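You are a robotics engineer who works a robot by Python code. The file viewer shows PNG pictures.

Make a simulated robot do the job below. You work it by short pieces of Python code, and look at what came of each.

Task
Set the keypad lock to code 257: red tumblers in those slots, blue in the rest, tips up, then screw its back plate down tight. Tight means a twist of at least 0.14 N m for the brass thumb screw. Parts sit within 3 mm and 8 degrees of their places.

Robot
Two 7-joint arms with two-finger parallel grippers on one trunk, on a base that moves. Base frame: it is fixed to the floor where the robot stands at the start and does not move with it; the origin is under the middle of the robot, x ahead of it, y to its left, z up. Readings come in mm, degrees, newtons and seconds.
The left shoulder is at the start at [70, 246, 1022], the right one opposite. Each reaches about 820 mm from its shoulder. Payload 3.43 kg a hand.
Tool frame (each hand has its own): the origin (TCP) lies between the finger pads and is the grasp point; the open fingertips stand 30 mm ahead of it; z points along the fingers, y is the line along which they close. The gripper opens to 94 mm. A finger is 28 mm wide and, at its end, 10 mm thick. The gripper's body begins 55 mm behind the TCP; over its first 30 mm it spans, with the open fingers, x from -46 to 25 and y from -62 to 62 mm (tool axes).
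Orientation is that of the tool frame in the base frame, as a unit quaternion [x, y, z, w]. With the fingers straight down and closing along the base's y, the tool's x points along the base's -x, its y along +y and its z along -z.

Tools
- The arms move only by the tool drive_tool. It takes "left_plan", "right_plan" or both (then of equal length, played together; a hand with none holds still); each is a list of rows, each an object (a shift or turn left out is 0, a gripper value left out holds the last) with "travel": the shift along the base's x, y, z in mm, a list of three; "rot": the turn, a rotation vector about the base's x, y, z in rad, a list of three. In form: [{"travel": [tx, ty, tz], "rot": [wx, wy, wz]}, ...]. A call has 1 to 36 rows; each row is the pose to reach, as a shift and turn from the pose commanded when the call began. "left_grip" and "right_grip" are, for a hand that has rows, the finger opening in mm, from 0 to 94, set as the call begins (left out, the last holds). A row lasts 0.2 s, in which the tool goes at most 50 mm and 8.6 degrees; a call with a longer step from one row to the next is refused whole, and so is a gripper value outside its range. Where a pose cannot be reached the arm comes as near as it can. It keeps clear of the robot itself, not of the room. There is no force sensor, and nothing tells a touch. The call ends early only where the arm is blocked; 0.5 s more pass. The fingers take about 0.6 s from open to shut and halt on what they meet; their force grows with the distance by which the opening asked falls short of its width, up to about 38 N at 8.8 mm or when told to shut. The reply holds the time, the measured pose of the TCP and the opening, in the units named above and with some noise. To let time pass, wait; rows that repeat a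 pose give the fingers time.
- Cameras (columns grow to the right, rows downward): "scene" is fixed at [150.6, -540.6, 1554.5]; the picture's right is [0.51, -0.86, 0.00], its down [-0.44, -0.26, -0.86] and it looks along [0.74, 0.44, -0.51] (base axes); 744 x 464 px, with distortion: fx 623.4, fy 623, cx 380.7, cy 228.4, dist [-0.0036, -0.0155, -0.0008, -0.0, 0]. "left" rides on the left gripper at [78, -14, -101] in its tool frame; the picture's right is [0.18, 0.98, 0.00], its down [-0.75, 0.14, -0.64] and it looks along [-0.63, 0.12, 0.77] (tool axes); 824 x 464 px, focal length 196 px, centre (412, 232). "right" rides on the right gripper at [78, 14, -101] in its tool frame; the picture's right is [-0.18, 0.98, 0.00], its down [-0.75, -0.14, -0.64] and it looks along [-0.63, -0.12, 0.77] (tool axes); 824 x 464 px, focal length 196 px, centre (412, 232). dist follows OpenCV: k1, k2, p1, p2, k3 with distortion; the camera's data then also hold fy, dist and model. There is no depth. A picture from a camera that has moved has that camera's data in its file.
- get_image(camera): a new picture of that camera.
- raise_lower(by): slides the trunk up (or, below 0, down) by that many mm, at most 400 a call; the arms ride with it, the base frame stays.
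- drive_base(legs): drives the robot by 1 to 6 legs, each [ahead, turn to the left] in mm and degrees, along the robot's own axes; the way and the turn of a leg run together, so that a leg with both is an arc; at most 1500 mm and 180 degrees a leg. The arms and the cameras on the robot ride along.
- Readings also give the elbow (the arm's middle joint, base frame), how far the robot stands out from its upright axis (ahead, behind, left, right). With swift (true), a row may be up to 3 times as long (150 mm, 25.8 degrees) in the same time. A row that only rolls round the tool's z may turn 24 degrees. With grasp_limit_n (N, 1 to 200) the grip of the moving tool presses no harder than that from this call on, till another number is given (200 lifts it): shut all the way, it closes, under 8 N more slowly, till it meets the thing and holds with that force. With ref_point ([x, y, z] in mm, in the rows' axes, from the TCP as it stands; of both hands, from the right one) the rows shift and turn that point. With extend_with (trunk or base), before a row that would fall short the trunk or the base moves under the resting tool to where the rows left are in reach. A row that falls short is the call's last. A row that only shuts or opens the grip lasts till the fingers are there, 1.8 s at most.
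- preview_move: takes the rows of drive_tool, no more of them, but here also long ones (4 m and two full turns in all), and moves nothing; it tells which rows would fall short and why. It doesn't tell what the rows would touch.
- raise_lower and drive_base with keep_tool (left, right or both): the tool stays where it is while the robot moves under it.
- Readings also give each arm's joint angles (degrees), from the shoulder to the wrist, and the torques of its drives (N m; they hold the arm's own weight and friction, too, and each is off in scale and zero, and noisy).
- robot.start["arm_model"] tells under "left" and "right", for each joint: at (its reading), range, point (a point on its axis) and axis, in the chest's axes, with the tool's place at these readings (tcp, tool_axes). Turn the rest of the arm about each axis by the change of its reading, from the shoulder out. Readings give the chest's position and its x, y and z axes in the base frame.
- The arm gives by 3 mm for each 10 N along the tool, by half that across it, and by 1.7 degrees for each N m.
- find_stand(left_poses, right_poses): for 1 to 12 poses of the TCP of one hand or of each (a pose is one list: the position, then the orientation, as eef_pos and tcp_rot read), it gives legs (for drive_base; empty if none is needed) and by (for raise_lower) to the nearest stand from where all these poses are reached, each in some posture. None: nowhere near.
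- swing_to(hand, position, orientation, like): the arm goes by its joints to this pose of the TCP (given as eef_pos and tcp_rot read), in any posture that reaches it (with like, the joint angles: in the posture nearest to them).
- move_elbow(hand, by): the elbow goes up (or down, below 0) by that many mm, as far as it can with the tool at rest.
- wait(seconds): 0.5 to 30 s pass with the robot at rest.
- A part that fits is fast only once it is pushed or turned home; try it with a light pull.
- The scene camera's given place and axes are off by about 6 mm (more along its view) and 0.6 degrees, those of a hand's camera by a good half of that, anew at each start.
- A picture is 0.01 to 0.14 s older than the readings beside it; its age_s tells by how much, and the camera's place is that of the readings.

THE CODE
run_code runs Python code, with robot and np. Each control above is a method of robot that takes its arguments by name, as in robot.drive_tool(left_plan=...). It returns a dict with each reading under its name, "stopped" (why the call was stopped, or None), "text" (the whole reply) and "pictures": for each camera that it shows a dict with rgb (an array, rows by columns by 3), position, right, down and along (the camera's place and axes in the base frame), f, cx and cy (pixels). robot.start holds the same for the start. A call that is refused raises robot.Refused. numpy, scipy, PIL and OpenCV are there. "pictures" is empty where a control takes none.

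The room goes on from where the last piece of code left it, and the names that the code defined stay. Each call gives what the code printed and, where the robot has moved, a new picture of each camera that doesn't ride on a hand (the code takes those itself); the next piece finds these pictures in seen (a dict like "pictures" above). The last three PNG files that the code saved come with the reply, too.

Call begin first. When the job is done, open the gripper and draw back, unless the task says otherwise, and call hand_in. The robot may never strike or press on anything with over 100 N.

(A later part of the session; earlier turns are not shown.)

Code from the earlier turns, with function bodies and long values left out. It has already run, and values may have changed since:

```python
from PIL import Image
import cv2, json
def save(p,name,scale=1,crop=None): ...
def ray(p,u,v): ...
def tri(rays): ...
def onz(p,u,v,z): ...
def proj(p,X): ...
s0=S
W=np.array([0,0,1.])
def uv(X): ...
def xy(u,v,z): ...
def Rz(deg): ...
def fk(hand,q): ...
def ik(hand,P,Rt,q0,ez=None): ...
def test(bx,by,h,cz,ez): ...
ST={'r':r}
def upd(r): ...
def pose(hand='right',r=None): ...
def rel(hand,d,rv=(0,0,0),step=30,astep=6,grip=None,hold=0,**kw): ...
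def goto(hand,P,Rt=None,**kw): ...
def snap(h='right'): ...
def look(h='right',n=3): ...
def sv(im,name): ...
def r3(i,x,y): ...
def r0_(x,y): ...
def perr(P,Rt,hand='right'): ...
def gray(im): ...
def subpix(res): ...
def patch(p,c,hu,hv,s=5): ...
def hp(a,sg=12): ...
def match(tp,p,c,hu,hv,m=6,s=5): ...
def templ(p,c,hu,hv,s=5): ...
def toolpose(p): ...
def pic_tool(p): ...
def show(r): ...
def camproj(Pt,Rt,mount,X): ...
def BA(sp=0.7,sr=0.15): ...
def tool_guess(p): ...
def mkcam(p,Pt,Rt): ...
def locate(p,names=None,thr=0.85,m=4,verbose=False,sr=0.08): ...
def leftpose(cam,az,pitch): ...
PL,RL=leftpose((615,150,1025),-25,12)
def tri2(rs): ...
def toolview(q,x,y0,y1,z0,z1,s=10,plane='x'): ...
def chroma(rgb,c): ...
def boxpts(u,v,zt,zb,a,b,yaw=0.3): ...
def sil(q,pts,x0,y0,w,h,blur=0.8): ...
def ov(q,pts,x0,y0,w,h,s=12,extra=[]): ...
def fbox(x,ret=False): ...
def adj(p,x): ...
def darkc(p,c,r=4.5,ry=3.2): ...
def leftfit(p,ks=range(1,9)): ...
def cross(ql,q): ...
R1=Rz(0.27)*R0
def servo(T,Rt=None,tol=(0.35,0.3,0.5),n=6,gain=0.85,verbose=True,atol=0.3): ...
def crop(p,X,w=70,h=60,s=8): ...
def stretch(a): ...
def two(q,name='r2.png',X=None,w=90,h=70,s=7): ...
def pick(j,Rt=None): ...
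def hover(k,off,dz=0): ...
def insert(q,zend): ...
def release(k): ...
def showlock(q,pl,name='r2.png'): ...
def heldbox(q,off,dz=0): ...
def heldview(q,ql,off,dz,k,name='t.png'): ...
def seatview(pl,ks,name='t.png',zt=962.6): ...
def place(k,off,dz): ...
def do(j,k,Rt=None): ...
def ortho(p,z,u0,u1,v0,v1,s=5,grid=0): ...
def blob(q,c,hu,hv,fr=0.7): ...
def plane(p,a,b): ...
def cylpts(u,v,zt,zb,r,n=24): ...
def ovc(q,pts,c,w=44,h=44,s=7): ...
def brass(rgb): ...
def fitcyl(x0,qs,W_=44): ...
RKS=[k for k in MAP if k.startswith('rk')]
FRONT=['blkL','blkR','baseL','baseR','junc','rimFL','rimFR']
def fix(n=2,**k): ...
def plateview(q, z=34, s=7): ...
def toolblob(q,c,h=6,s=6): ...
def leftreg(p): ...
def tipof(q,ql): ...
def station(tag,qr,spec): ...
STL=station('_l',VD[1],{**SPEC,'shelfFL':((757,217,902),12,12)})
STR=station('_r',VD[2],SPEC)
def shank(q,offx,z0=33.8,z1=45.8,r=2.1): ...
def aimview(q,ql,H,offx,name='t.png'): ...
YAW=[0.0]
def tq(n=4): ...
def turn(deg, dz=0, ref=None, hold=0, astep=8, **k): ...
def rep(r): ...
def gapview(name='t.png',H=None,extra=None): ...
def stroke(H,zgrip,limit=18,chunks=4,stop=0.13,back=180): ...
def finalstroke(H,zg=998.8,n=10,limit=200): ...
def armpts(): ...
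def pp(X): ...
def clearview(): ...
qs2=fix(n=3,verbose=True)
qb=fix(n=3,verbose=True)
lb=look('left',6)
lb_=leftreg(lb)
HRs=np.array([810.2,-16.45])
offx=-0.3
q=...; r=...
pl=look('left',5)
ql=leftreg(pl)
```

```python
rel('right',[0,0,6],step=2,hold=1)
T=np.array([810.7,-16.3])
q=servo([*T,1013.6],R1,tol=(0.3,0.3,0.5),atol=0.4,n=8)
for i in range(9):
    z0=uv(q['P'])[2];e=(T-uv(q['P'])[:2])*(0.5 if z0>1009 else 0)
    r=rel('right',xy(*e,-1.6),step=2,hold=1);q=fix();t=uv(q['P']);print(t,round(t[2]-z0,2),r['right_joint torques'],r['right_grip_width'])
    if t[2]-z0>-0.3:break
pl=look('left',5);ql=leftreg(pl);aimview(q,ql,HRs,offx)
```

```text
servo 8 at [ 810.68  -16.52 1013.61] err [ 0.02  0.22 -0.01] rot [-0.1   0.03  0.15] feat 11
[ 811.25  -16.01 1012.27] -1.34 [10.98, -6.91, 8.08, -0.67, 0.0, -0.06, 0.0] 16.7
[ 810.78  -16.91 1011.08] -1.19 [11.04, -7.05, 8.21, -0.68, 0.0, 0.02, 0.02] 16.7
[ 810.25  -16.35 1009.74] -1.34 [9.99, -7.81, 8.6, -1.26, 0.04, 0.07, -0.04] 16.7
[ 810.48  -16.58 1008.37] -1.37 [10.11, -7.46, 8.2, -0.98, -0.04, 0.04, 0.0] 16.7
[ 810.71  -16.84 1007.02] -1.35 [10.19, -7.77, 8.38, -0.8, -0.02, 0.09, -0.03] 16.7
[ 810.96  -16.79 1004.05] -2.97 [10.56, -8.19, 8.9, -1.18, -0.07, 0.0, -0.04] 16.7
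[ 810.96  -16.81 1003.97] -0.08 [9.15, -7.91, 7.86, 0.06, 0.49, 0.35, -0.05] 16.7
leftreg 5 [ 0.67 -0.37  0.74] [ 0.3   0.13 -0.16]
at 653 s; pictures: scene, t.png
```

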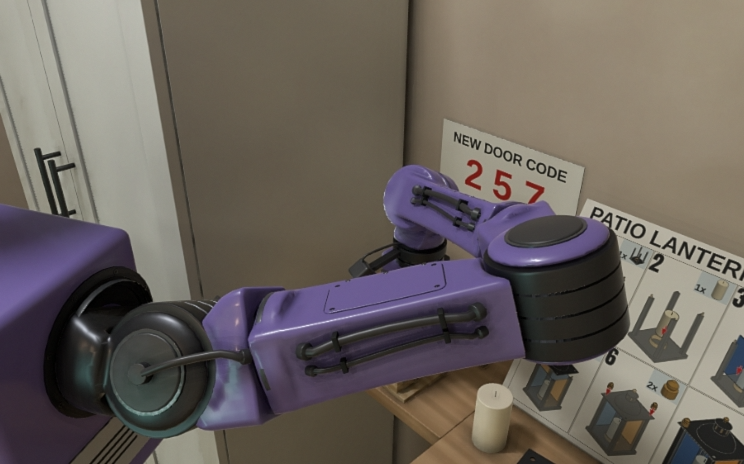

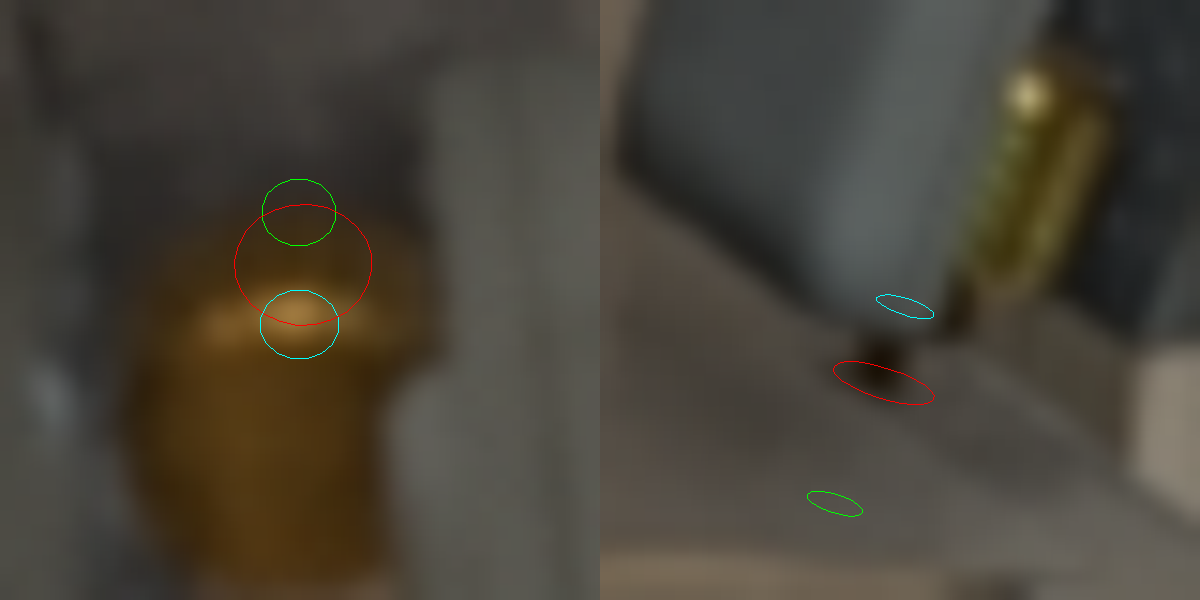

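```python
YAW[0]=0
rel('right',[0,0,-0.6],hold=1)
for i in range(2): rep(turn(28,hold=1))
rel('right',[0,0,2.0],hold=1);r=rel('right',[0,0,0],grip=28,hold=2)
r=turn(-56,hold=1);rep(r)
HRc=np.array([810.3,-16.6])
q=servo([*HRc,1003.3],R1,tol=(0.5,0.5,0.6),atol=0.6,n=4)
for i in range(3):
    r=turn(-60,hold=1);rep(r);print(uv(np.array(r['right_elbow'])),r['right_joint angles'])
    if r['right_elbow'][2]<1200:break
save(look(),'r.png',1.5);save(look('left'),'l.png',1.5)
```

```text
yaw -28 [ 810.6   -16.25 1004.8 ] j7 116.4 [9.34, -7.69, 6.59, -0.68, 0.19, 0.29, 0.04] 16.7
yaw -56 [ 810.76  -16.09 1004.7 ] j7 141.5 [9.82, -7.5, 6.96, -0.94, 0.07, 0.66, 0.0] 16.7
yaw 0 [ 810.56  -15.42 1003.1 ] j7 90.8 [10.28, -7.07, 8.66, -1.0, -0.06, 0.0, -0.03] 27.5
servo 1 at [ 810.48  -16.38 1003.72] err [-0.18 -0.22 -0.42] rot [-0.03  0.19 -0.02] feat 11
yaw 60 [ 810.69  -17.26 1004.4 ] j7 33.1 [9.91, -6.58, 8.8, -0.15, -0.06, -0.08, -0.03] 27.5
[ 647.9  -304.63 1263.1 ] [140.6, 73.6, 32.5, 118.9, -55.8, -91.5, 33.1]
yaw 120 [ 809.34  -15.89 1003.2 ] j7 -25.7 [9.92, -6.36, 8.66, -0.54, 0.08, -0.03, -0.02] 27.5
[ 654.25 -307.76 1254.  ] [134.2, 75.7, 39.6, 118.7, -56.1, -94.2, -25.7]
yaw 180 [ 811.09  -16.52 1003.7 ] j7 -84.9 [10.02, -6.27, 8.68, -0.33, -0.08, 0.06, -0.07] 27.5
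[ 651.82 -308.37 1248.  ] [131.1, 76.2, 43.0, 118.3, -56.0, -95.7, -84.9]
at 667 s; pictures: scene, r.png, l.png
```

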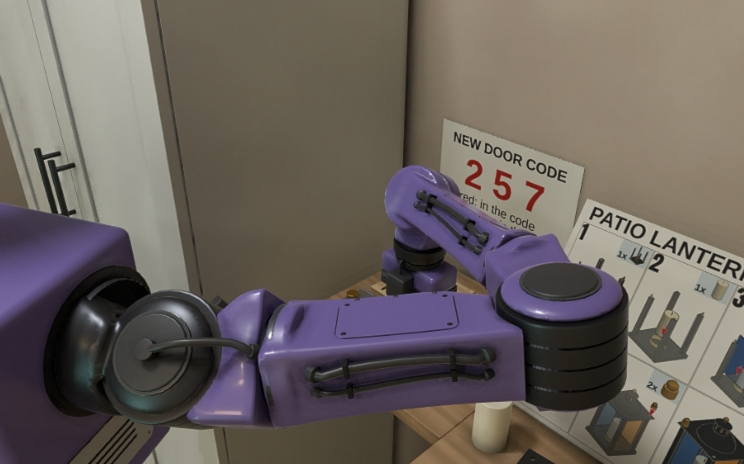

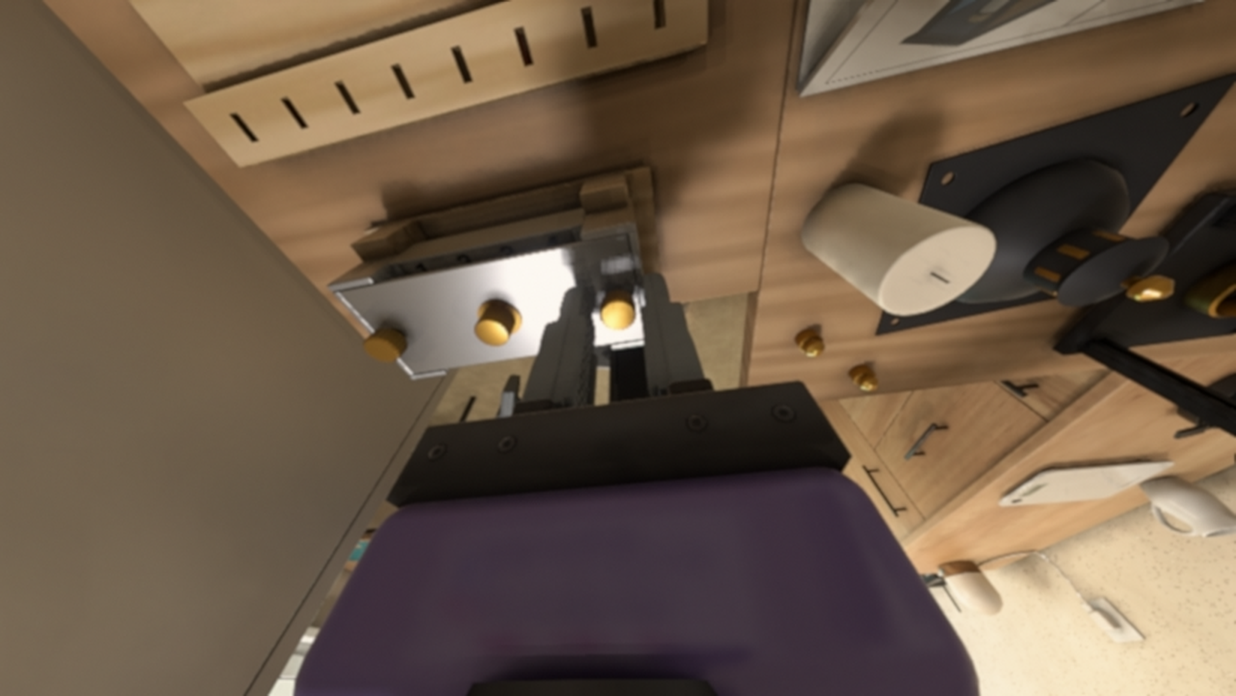

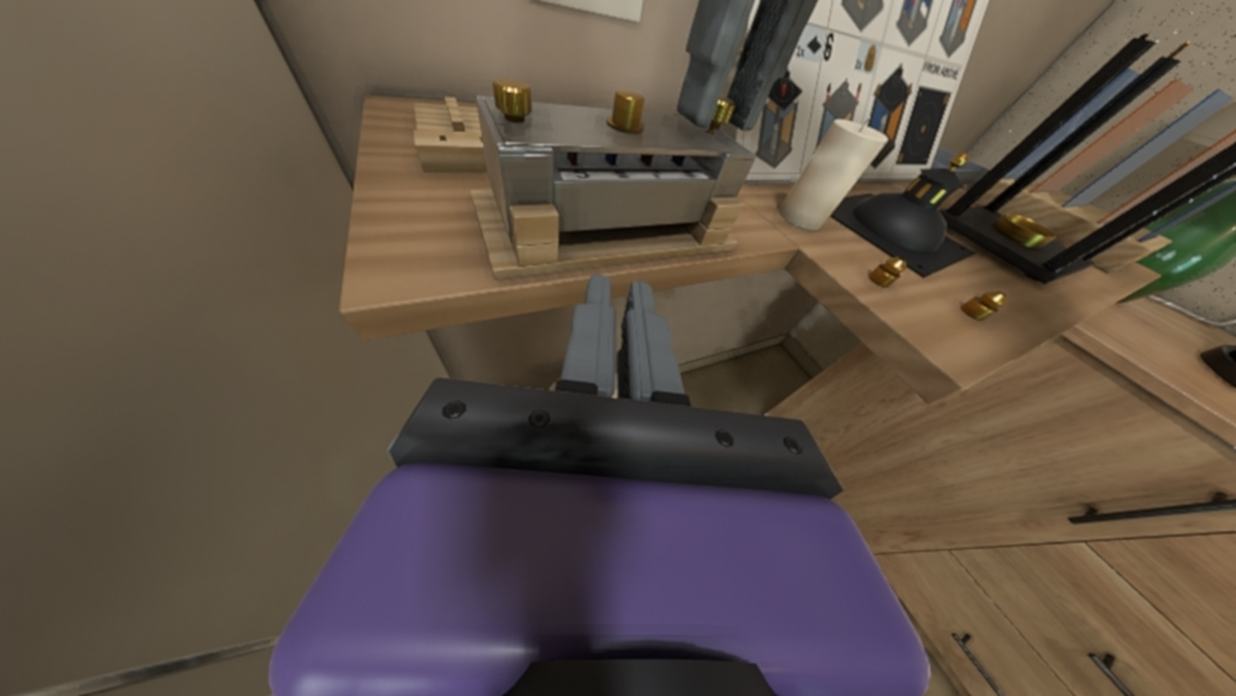

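```python
r=rel('right',[0,0,0],grip=0,hold=4,grasp_limit_n=20);rep(r)
r=rel('right',[0,0,-1.3],hold=1)
T=[turn(8,dz=-0.02)['right_joint torques'][6] for i in range(10)];print('running',T,np.mean(T))
rep(turn(100,dz=-0.25,hold=1))
GV2=[gapview(H=HRc)]
zg=1002.9
for s_ in range(6):
    hit=stroke(HRc,zg,limit=20);zg-=0.42
    if hit:break
    GV2.append(gapview(H=HRc))
sv(np.hstack([GV2[0],GV2[len(GV2)//2],GV2[-1]]),'t.png')
```

```text
yaw 180 [ 810.74  -16.73 1003.4 ] j7 -84.8 [11.57, -6.45, 9.92, -0.76, -0.26, -0.1, 0.01] 16.7
running [0.04, 0.02, 0.02, 0.02, 0.06, 0.07, 0.07, 0.07, 0.05, 0.01] 0.043
yaw 0 [ 812.3   -17.41 1003.  ] j7 90.9 [9.92, -7.34, 7.12, 0.58, 0.54, 0.01, 0.06] 16.7
leftreg 5 [ 0.43  0.24 -0.3 ] [ 0.11 -0.17 -0.2 ]
free at [ 810.41  -16.95 1003.47] torques [0.06, 0.04, 0.05, 0.05] yaw 0 [ 810.79  -16.92 1002.6 ] j7 90.8 [9.31, -7.5, 7.4, 0.17, 0.63, 0.37, 0.05] 16.4
leftreg 6 [1.33 0.5  0.36] [ 0.19  0.24 -0.3 ]
free at [ 810.77  -16.06 1001.71] torques [0.06, 0.04, 0.05, 0.07] yaw 0 [ 810.89  -16.89 1000.9 ] j7 91.0 [10.07, -7.7, 7.52, 0.61, 0.59, 0.02, 0.07] 16.6
leftreg 6 [1.89 0.37 0.77] [ 0.3   0.39 -0.21]
free at [ 809.96  -16.86 1002.35] torques [0.09, 0.04, 0.03, 0.05] yaw 0 [ 811.28  -16.46 1002.  ] j7 91.2 [9.05, -7.39, 6.43, 1.17, 0.78, 0.15, 0.05] 16.5
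leftreg 6 [2.21 0.44 1.42] [ 0.36  0.61 -0.28]
free at [ 809.98  -16.57 1001.  ] torques [0.03, 0.05, -0.01, 0.01] yaw 0 [ 813.25  -16.4  1001.3 ] j7 91.3 [9.43, -7.59, 6.79, 0.36, 0.64, -0.07, 0.01] 16.5
leftreg 6 [1.14 0.63 0.06] [ 0.16  0.09 -0.3 ]
free at [ 810.08  -16.07 1001.23] torques [0.04, 0.04, 0.04, 0.04] yaw 0 [ 811.71  -16.13 1000.8 ] j7 92.0 [9.46, -7.47, 7.18, 0.29, 0.6, 0.05, 0.04] 16.7
leftreg 5 [ 1.63 -0.22  1.37] [ 0.38  0.4  -0.14]
free at [ 810.39  -17.39 1001.15] torques [0.08, 0.05, 0.05, 0.06] yaw 0 [810.16 -16.9  999.5 ] j7 91.4 [9.07, -7.13, 6.42, 1.23, 0.63, 0.12, 0.06] 16.6
leftreg 6 [ 0.88  1.14 -1.02] [ 0.01 -0.18 -0.34]
at 778 s; pictures: scene, t.png
```

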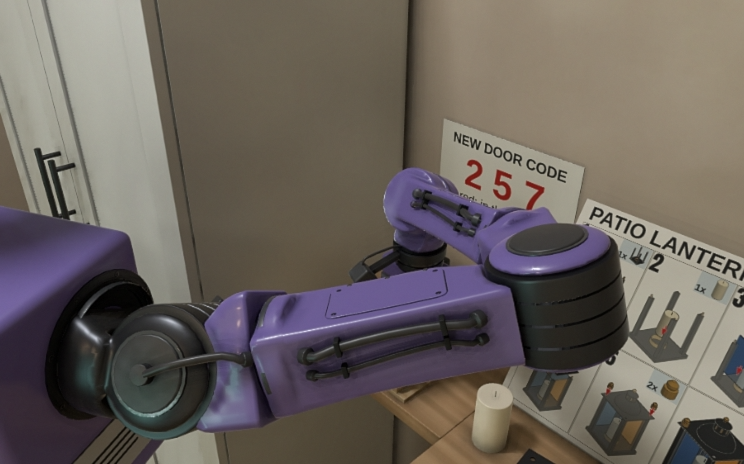

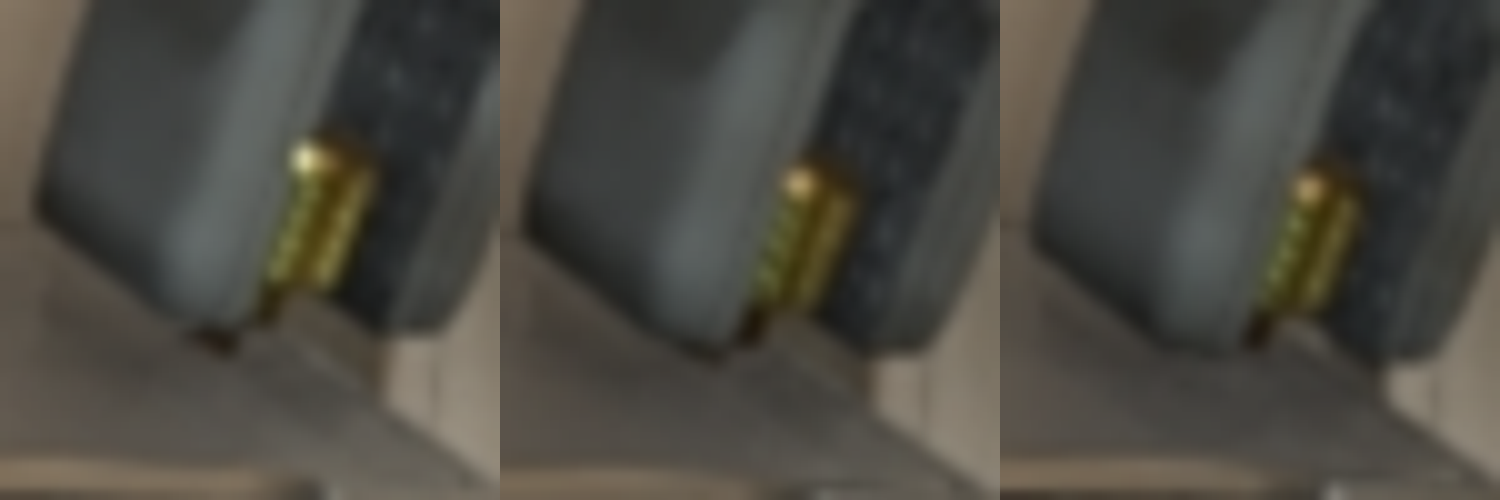

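```python
zg=1000.4
for s_ in range(5):
    hit=stroke(HRc,max(zg,999.3),limit=26,chunks=9,stop=0.115);zg-=0.4
    if hit:break
GV2.append(gapview(H=HRc))
sv(np.hstack([GV2[0],GV2[-2],GV2[-1]]),'t.png')
```

```text
free at [ 810.44  -16.91 1000.24] torques [0.05, 0.04, 0.09, 0.04, 0.03, 0.05, 0.03, 0.05, 0.06] yaw 0 [811.6  -16.47 999.7 ] j7 91.7 [7.99, -7.18, 6.72, 1.78, 1.05, 0.13, 0.06] 16.4
free at [ 810.09  -16.23 1000.34] torques [0.04, 0.06, 0.05, 0.06, 0.06, 0.04, 0.04, 0.05, 0.01] yaw 0 [811.74 -17.99 999.  ] j7 91.6 [8.63, -6.33, 6.49, 1.78, 1.08, 0.37, 0.01] 16.7
free at [810.36 -16.21 998.7 ] torques [0.03, 0.07, 0.04, 0.04, 0.1, 0.09, 0.03, 0.11, 0.14] yaw 0 [811.59 -15.74 999.1 ] j7 91.5 [9.11, -7.43, 6.55, 0.34, 0.61, 0.0, 0.14] 16.4
leftreg 6 [ 0.22 -1.05  0.93] [ 0.36  0.02 -0.04]
at 835 s; pictures: scene, t.png
```

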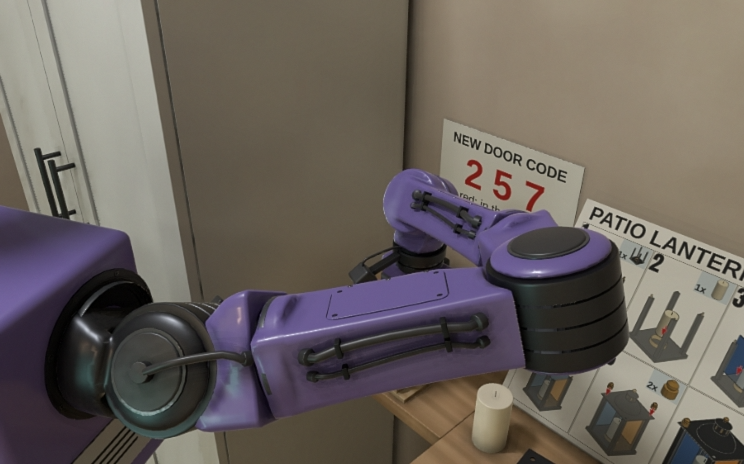

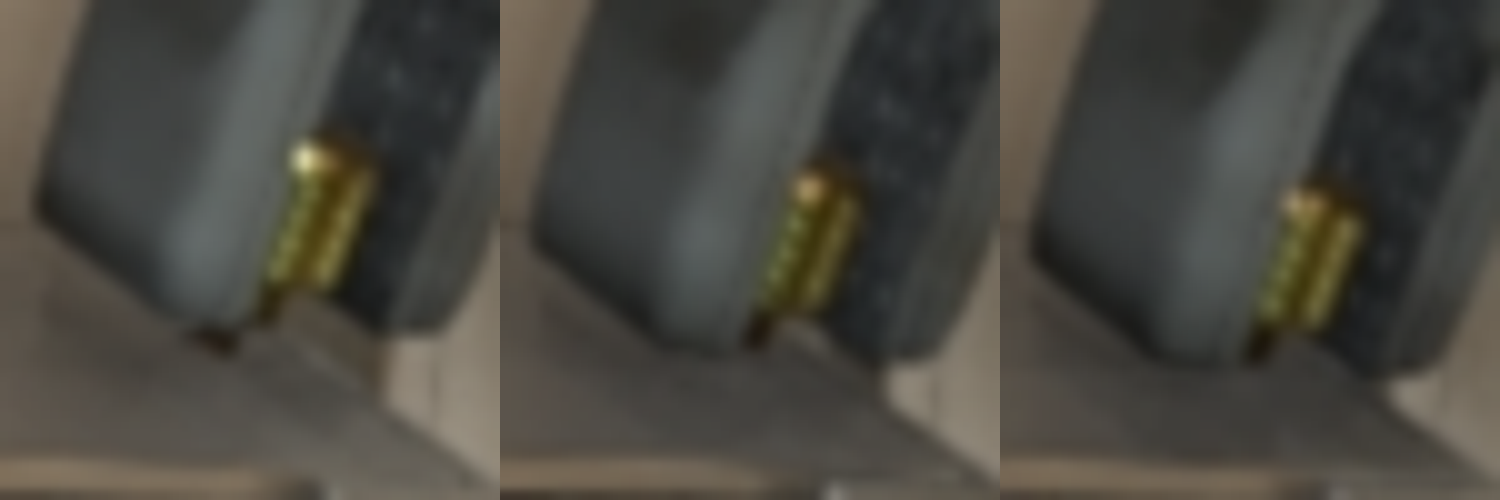

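```python
rel('right',[0,0,1.0],hold=1)
ims=[]
for i in range(3):
    a,b=finalstroke(HRc);ims.append(b)
sv(np.hstack(ims),'t.png')
```

```text
servo 0 at [810.49 -16.99 998.81] err [-0.19  0.39 -0.01] rot [0.2  0.28 0.03] feat 11
leftreg 6 [ 0.32 -0.63  0.96] [ 0.33  0.05 -0.09]
free [0.02, 0.04] gripped [0.15, 0.16, 0.17, 0.13, 0.14, 0.14, 0.17, 0.11, 0.24, 0.22] mean 0.165
yaw 0 [810.38 -16.94 997.3 ] j7 91.8 [12.5, -7.91, 9.18, -1.55, -0.26, -0.06, 0.22] 16.4
leftreg 5 [ 0.61 -0.02  0.59] [ 0.24  0.07 -0.17]
servo 1 at [810.16 -16.3  998.62] err [ 0.14 -0.3   0.18] rot [ 0.17  0.08 -0.22] feat 11
leftreg 5 [ 0.63 -0.05  0.73] [ 0.25  0.1  -0.17]
free [0.03, 0.03] gripped [0.15, 0.14, 0.22, 0.24, 0.24, 0.22, 0.15, 0.09, 0.24, 0.22] mean 0.20249999999999999
yaw 0 [809.86 -15.53 997.6 ] j7 91.7 [10.33, -7.43, 7.78, -0.71, 0.12, 0.04, 0.22] 16.8
leftreg 6 [ 0.32 -0.76  1.05] [ 0.35  0.07 -0.07]
servo 3 at [810.18 -16.35 998.76] err [ 0.12 -0.25  0.04] rot [-0.12 -0.01 -0.11] feat 11
leftreg 5 [0.56 0.   0.6 ] [ 0.23  0.06 -0.17]
free [-0.04, 0.01] gripped [0.14, 0.26, 0.21, 0.21, 0.1, 0.22, 0.09, 0.21, 0.07, 0.18] mean 0.16125
yaw 0 [808.7  -16.18 998.5 ] j7 92.2 [10.95, -6.87, 9.37, -0.93, 0.09, 0.05, 0.18] 16.2
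leftreg 5 [ 0.6  -0.1   0.77] [ 0.25  0.1  -0.16]
at 885 s; pictures: scene, t.png
```

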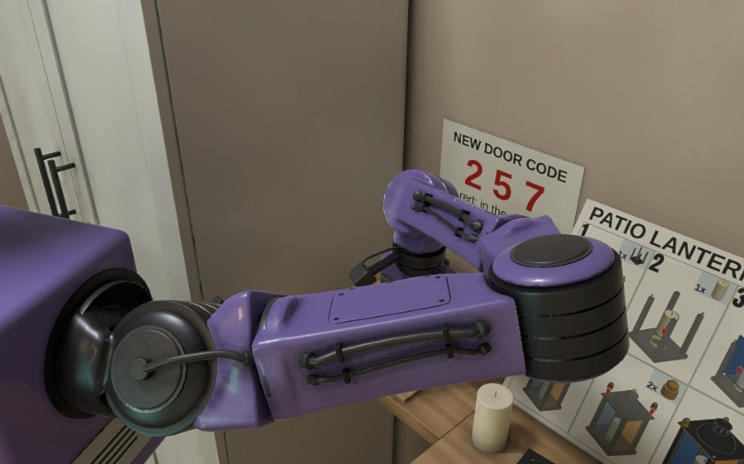

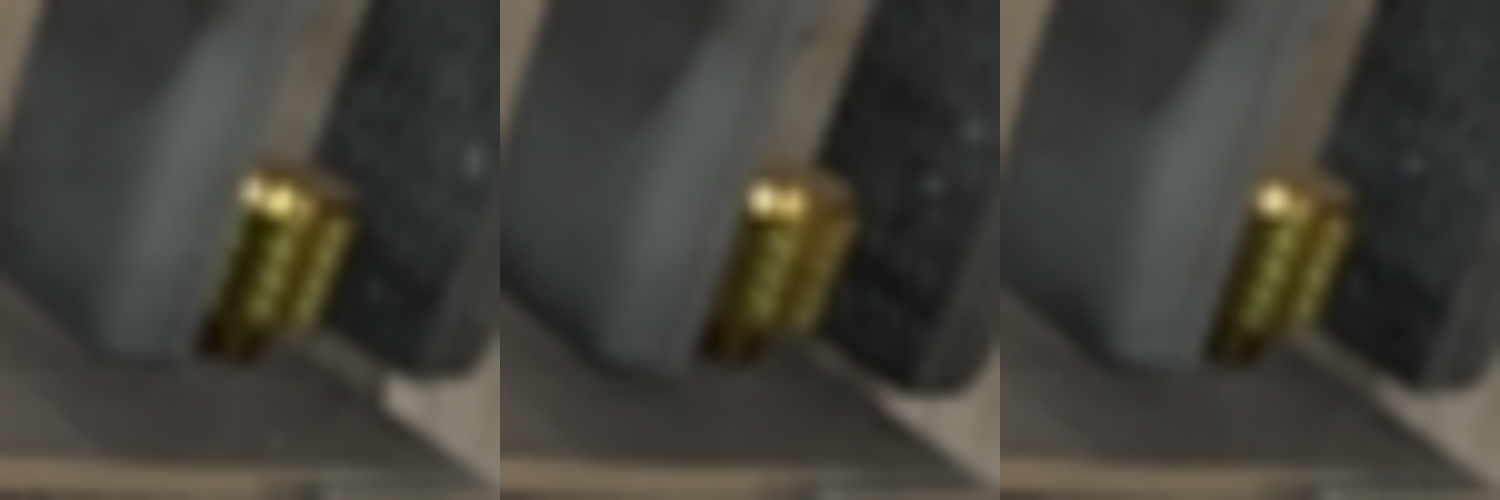

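```python
rel('right',[0,0,35],step=10)
goto('right',xy(809.8,117.3,1034),R1,hold=1)
ACTIVE=STL+RKS
q=servo([809.8,117.3,1016],R1,tol=(0.7,0.7,1),atol=0.5,n=4)
rel('right',[0,0,-16],step=4,hold=1);YAW[0]=0
a,b=finalstroke(np.array([809.8,117.3]),n=8)
rel('right',[0,0,40],step=10)
goto('right',xy(850,50,1045),R1,grip=94,hold=2)
ACTIVE=RKS+FRONT
q=fix(n=4,verbose=True);pl=look('left',6)
save(pl,'l.png',6,(305,30,520,190))
sv(ortho(q,966,755,865,-50,150,6,10),'o1.png');sv(np.hstack([a,b]),'t.png')
```

```text
servo 2 at [ 809.31  117.8  1015.59] err [ 0.49 -0.5   0.41] rot [-0.03  0.03  0.31] feat 11
servo 1 at [809.42 117.49 999.15] err [ 0.38 -0.19 -0.35] rot [ 0.08 -0.14 -0.03] feat 11
leftreg 6 [ 0.3  -0.84  1.09] [ 0.37  0.06 -0.06]
free [0.04, 0.0] gripped [0.26, 0.21, 0.16, 0.13, 0.27, 0.27, 0.18, 0.11] mean 0.18666666666666668
yaw 0 [807.43 117.67 998.  ] j7 96.9 [14.08, -2.47, 8.63, -1.88, 0.22, 0.4, 0.11] 16.2
leftreg 6 [-0.07 -0.94  0.82] [ 0.34 -0.06  0.01]
fix 6 rms 0.30 [ 848.5    49.73 1047.42] [ 0.48  0.18 -0.05] dev [-0.32 -0.87  0.88]
at 908 s; pictures: scene, l.png, o1.png, t.png
```

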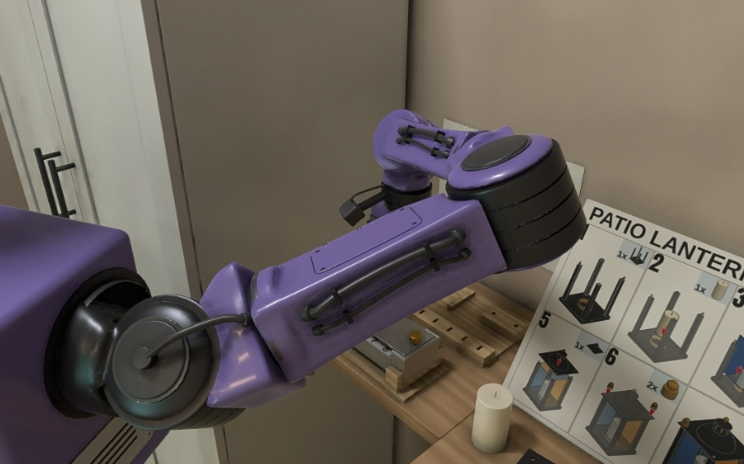

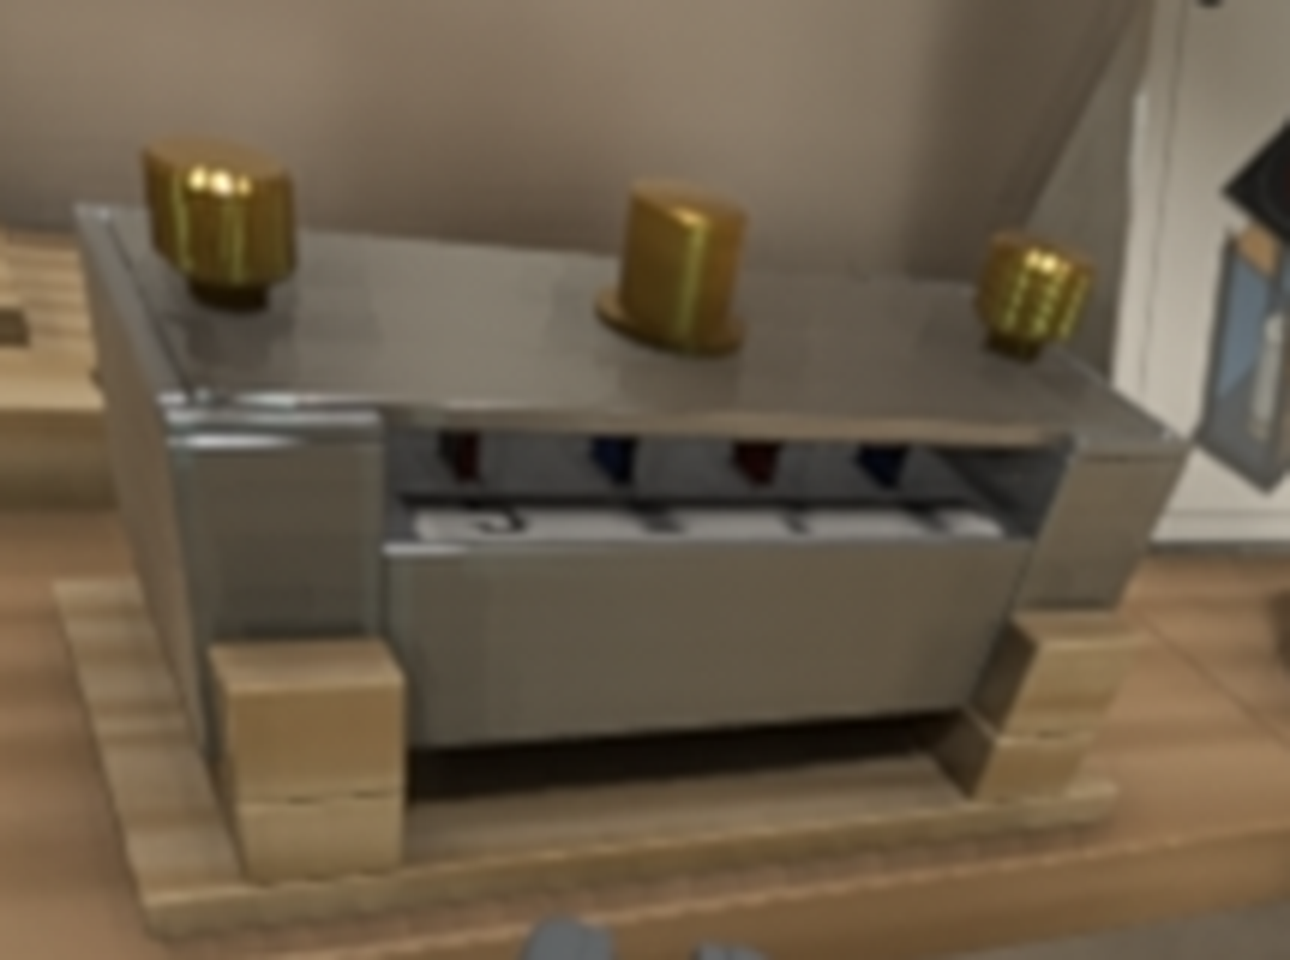

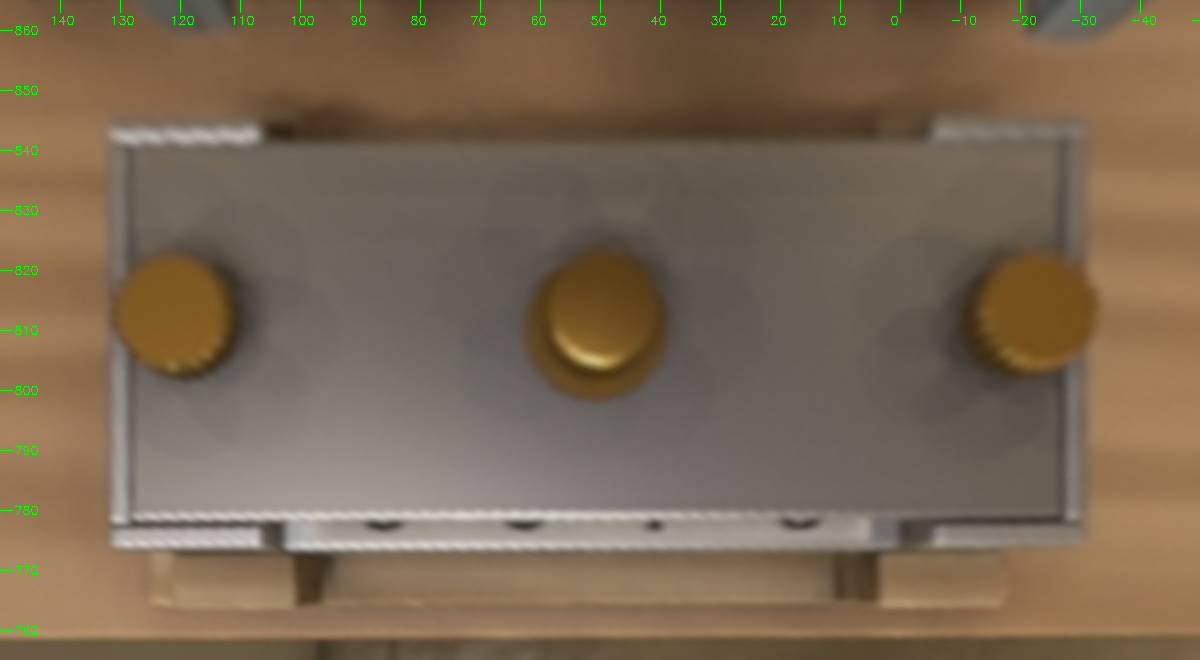

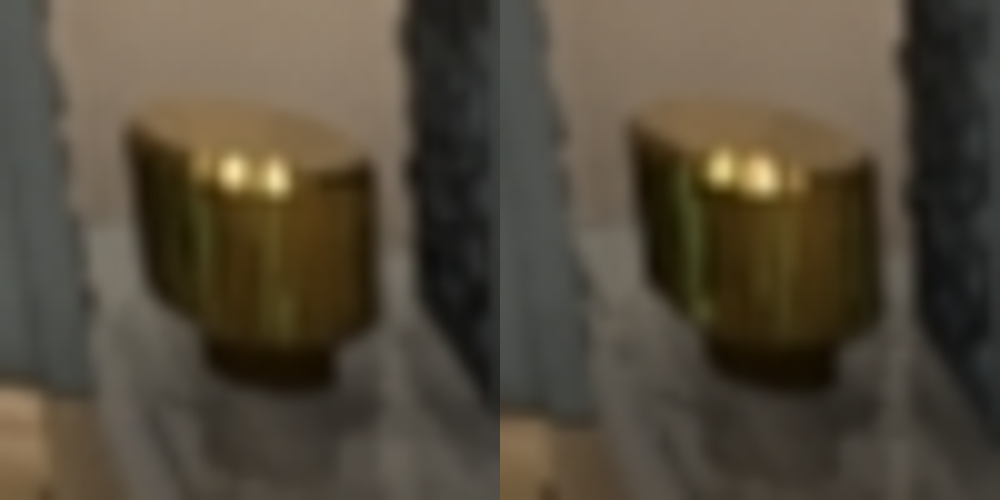

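```python
goto('left',xy(560,180,935),RL,step=20);rel('left',[0,0,0],grip=94,hold=2)
goto('right',xy(830,50,1130),R1)
goto('right',xy(720,50,1220),R1,hold=1)
r=upd(robot.move_elbow(hand='right',by=60))
print(r['text'])
ps=look('scene');p=look()
sv(np.hstack([np.array(Image.fromarray(a['rgb']).crop((280,100,744,464)).resize((742,582),Image.LANCZOS)) for a in (s0,ps)]),'s.png')
save(p,'r.png',1.5);save(look('left'),'l.png',1.5)
```

```text
clock: 914.8
left_eef_pos: [588.6, 12.9, 935.5]
left_tcp_rot: [0.726, -0.277, 0.588, 0.225]
left_grip_width: 94.2
left_joint angles: [14.7, 44.6, 102.2, 134.0, -48.1, 35.8, 55.2]
left_joint torques: [4.16, 1.15, 2.33, 6.57, -0.22, -0.49, 0.04]
left_elbow: [321.0, 446.1, 986.7]
right_eef_pos: [706.7, -155.4, 1220.1]
right_tcp_rot: [0.139, 0.99, -0.002, 0.0]
right_grip_width: 94.3
right_joint angles: [168.6, 51.3, 38.1, 117.9, -11.4, -109.2, 108.2]
right_joint torques: [8.99, -5.03, 6.69, -4.58, 0.01, -0.04, -0.01]
right_elbow: [504.2, -424.8, 1392.3]
right hand out of reach, approached as far as the arm can: row 1
trunk travel left (down, up): [-786.0, 54.0]
robot x, y, heading: [282.4, -3.5, 11.9]
stands out: [437.0, 272.0, 497.0, 541.0]
chest position: [280.2, 0.5, 1205.4]
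chest axes: [[0.978, 0.2087, -0.0003], [-0.2087, 0.978, 0.0003], [0.0004, -0.0002, 1.0]]
at 915 s; pictures: scene, s.png, r.png, l.png
```

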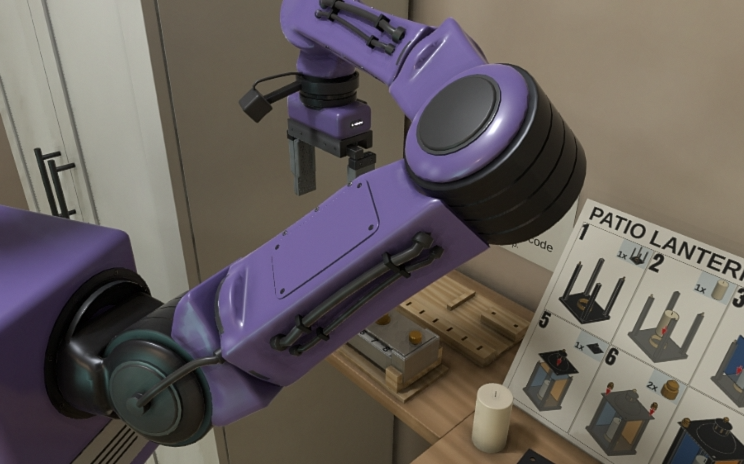

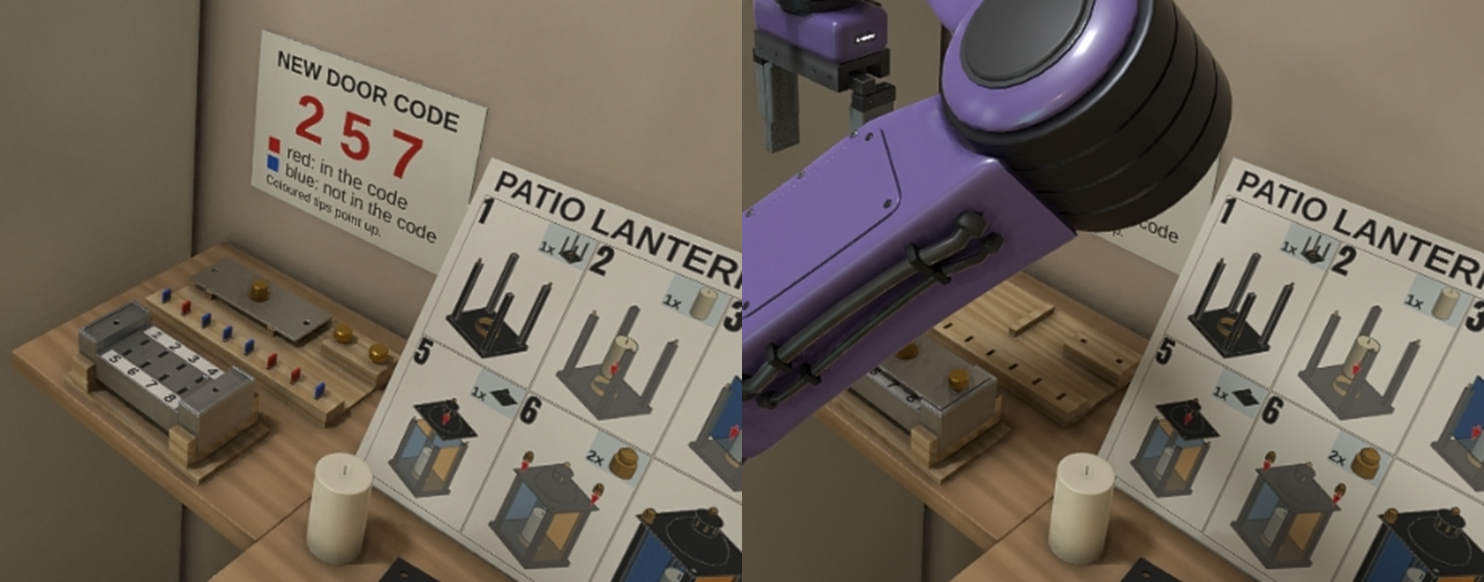

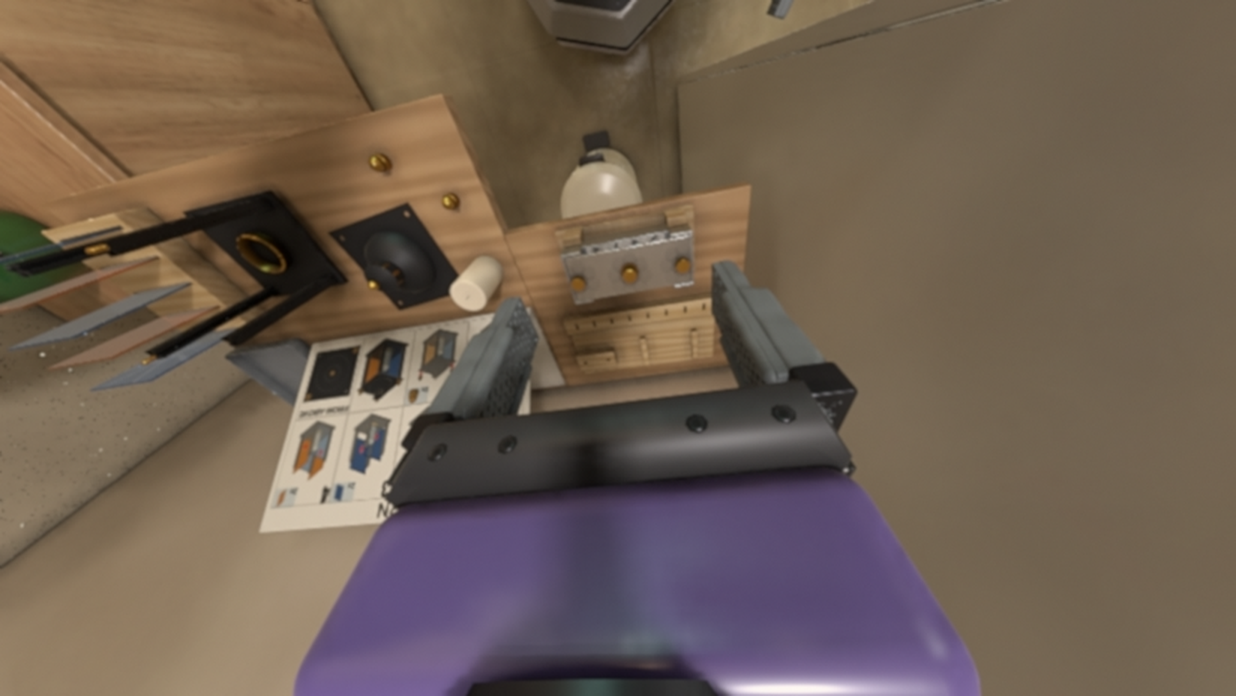

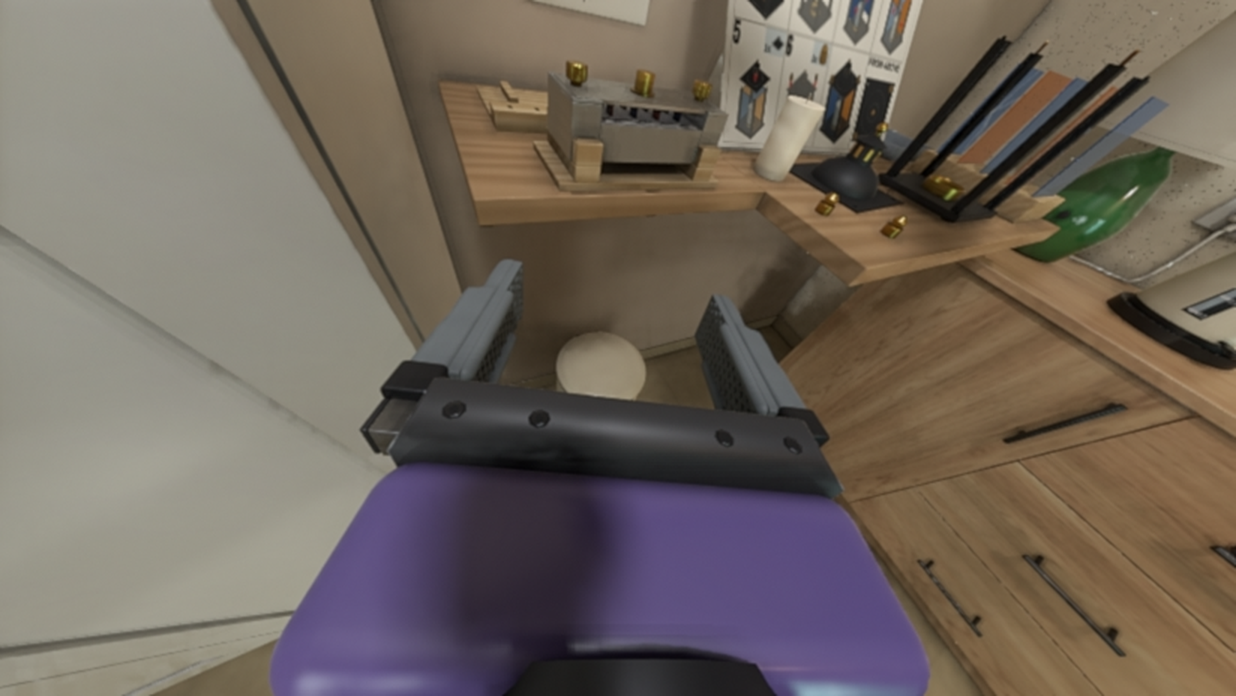

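Request:
hand_in()

```text
Handed in.
```

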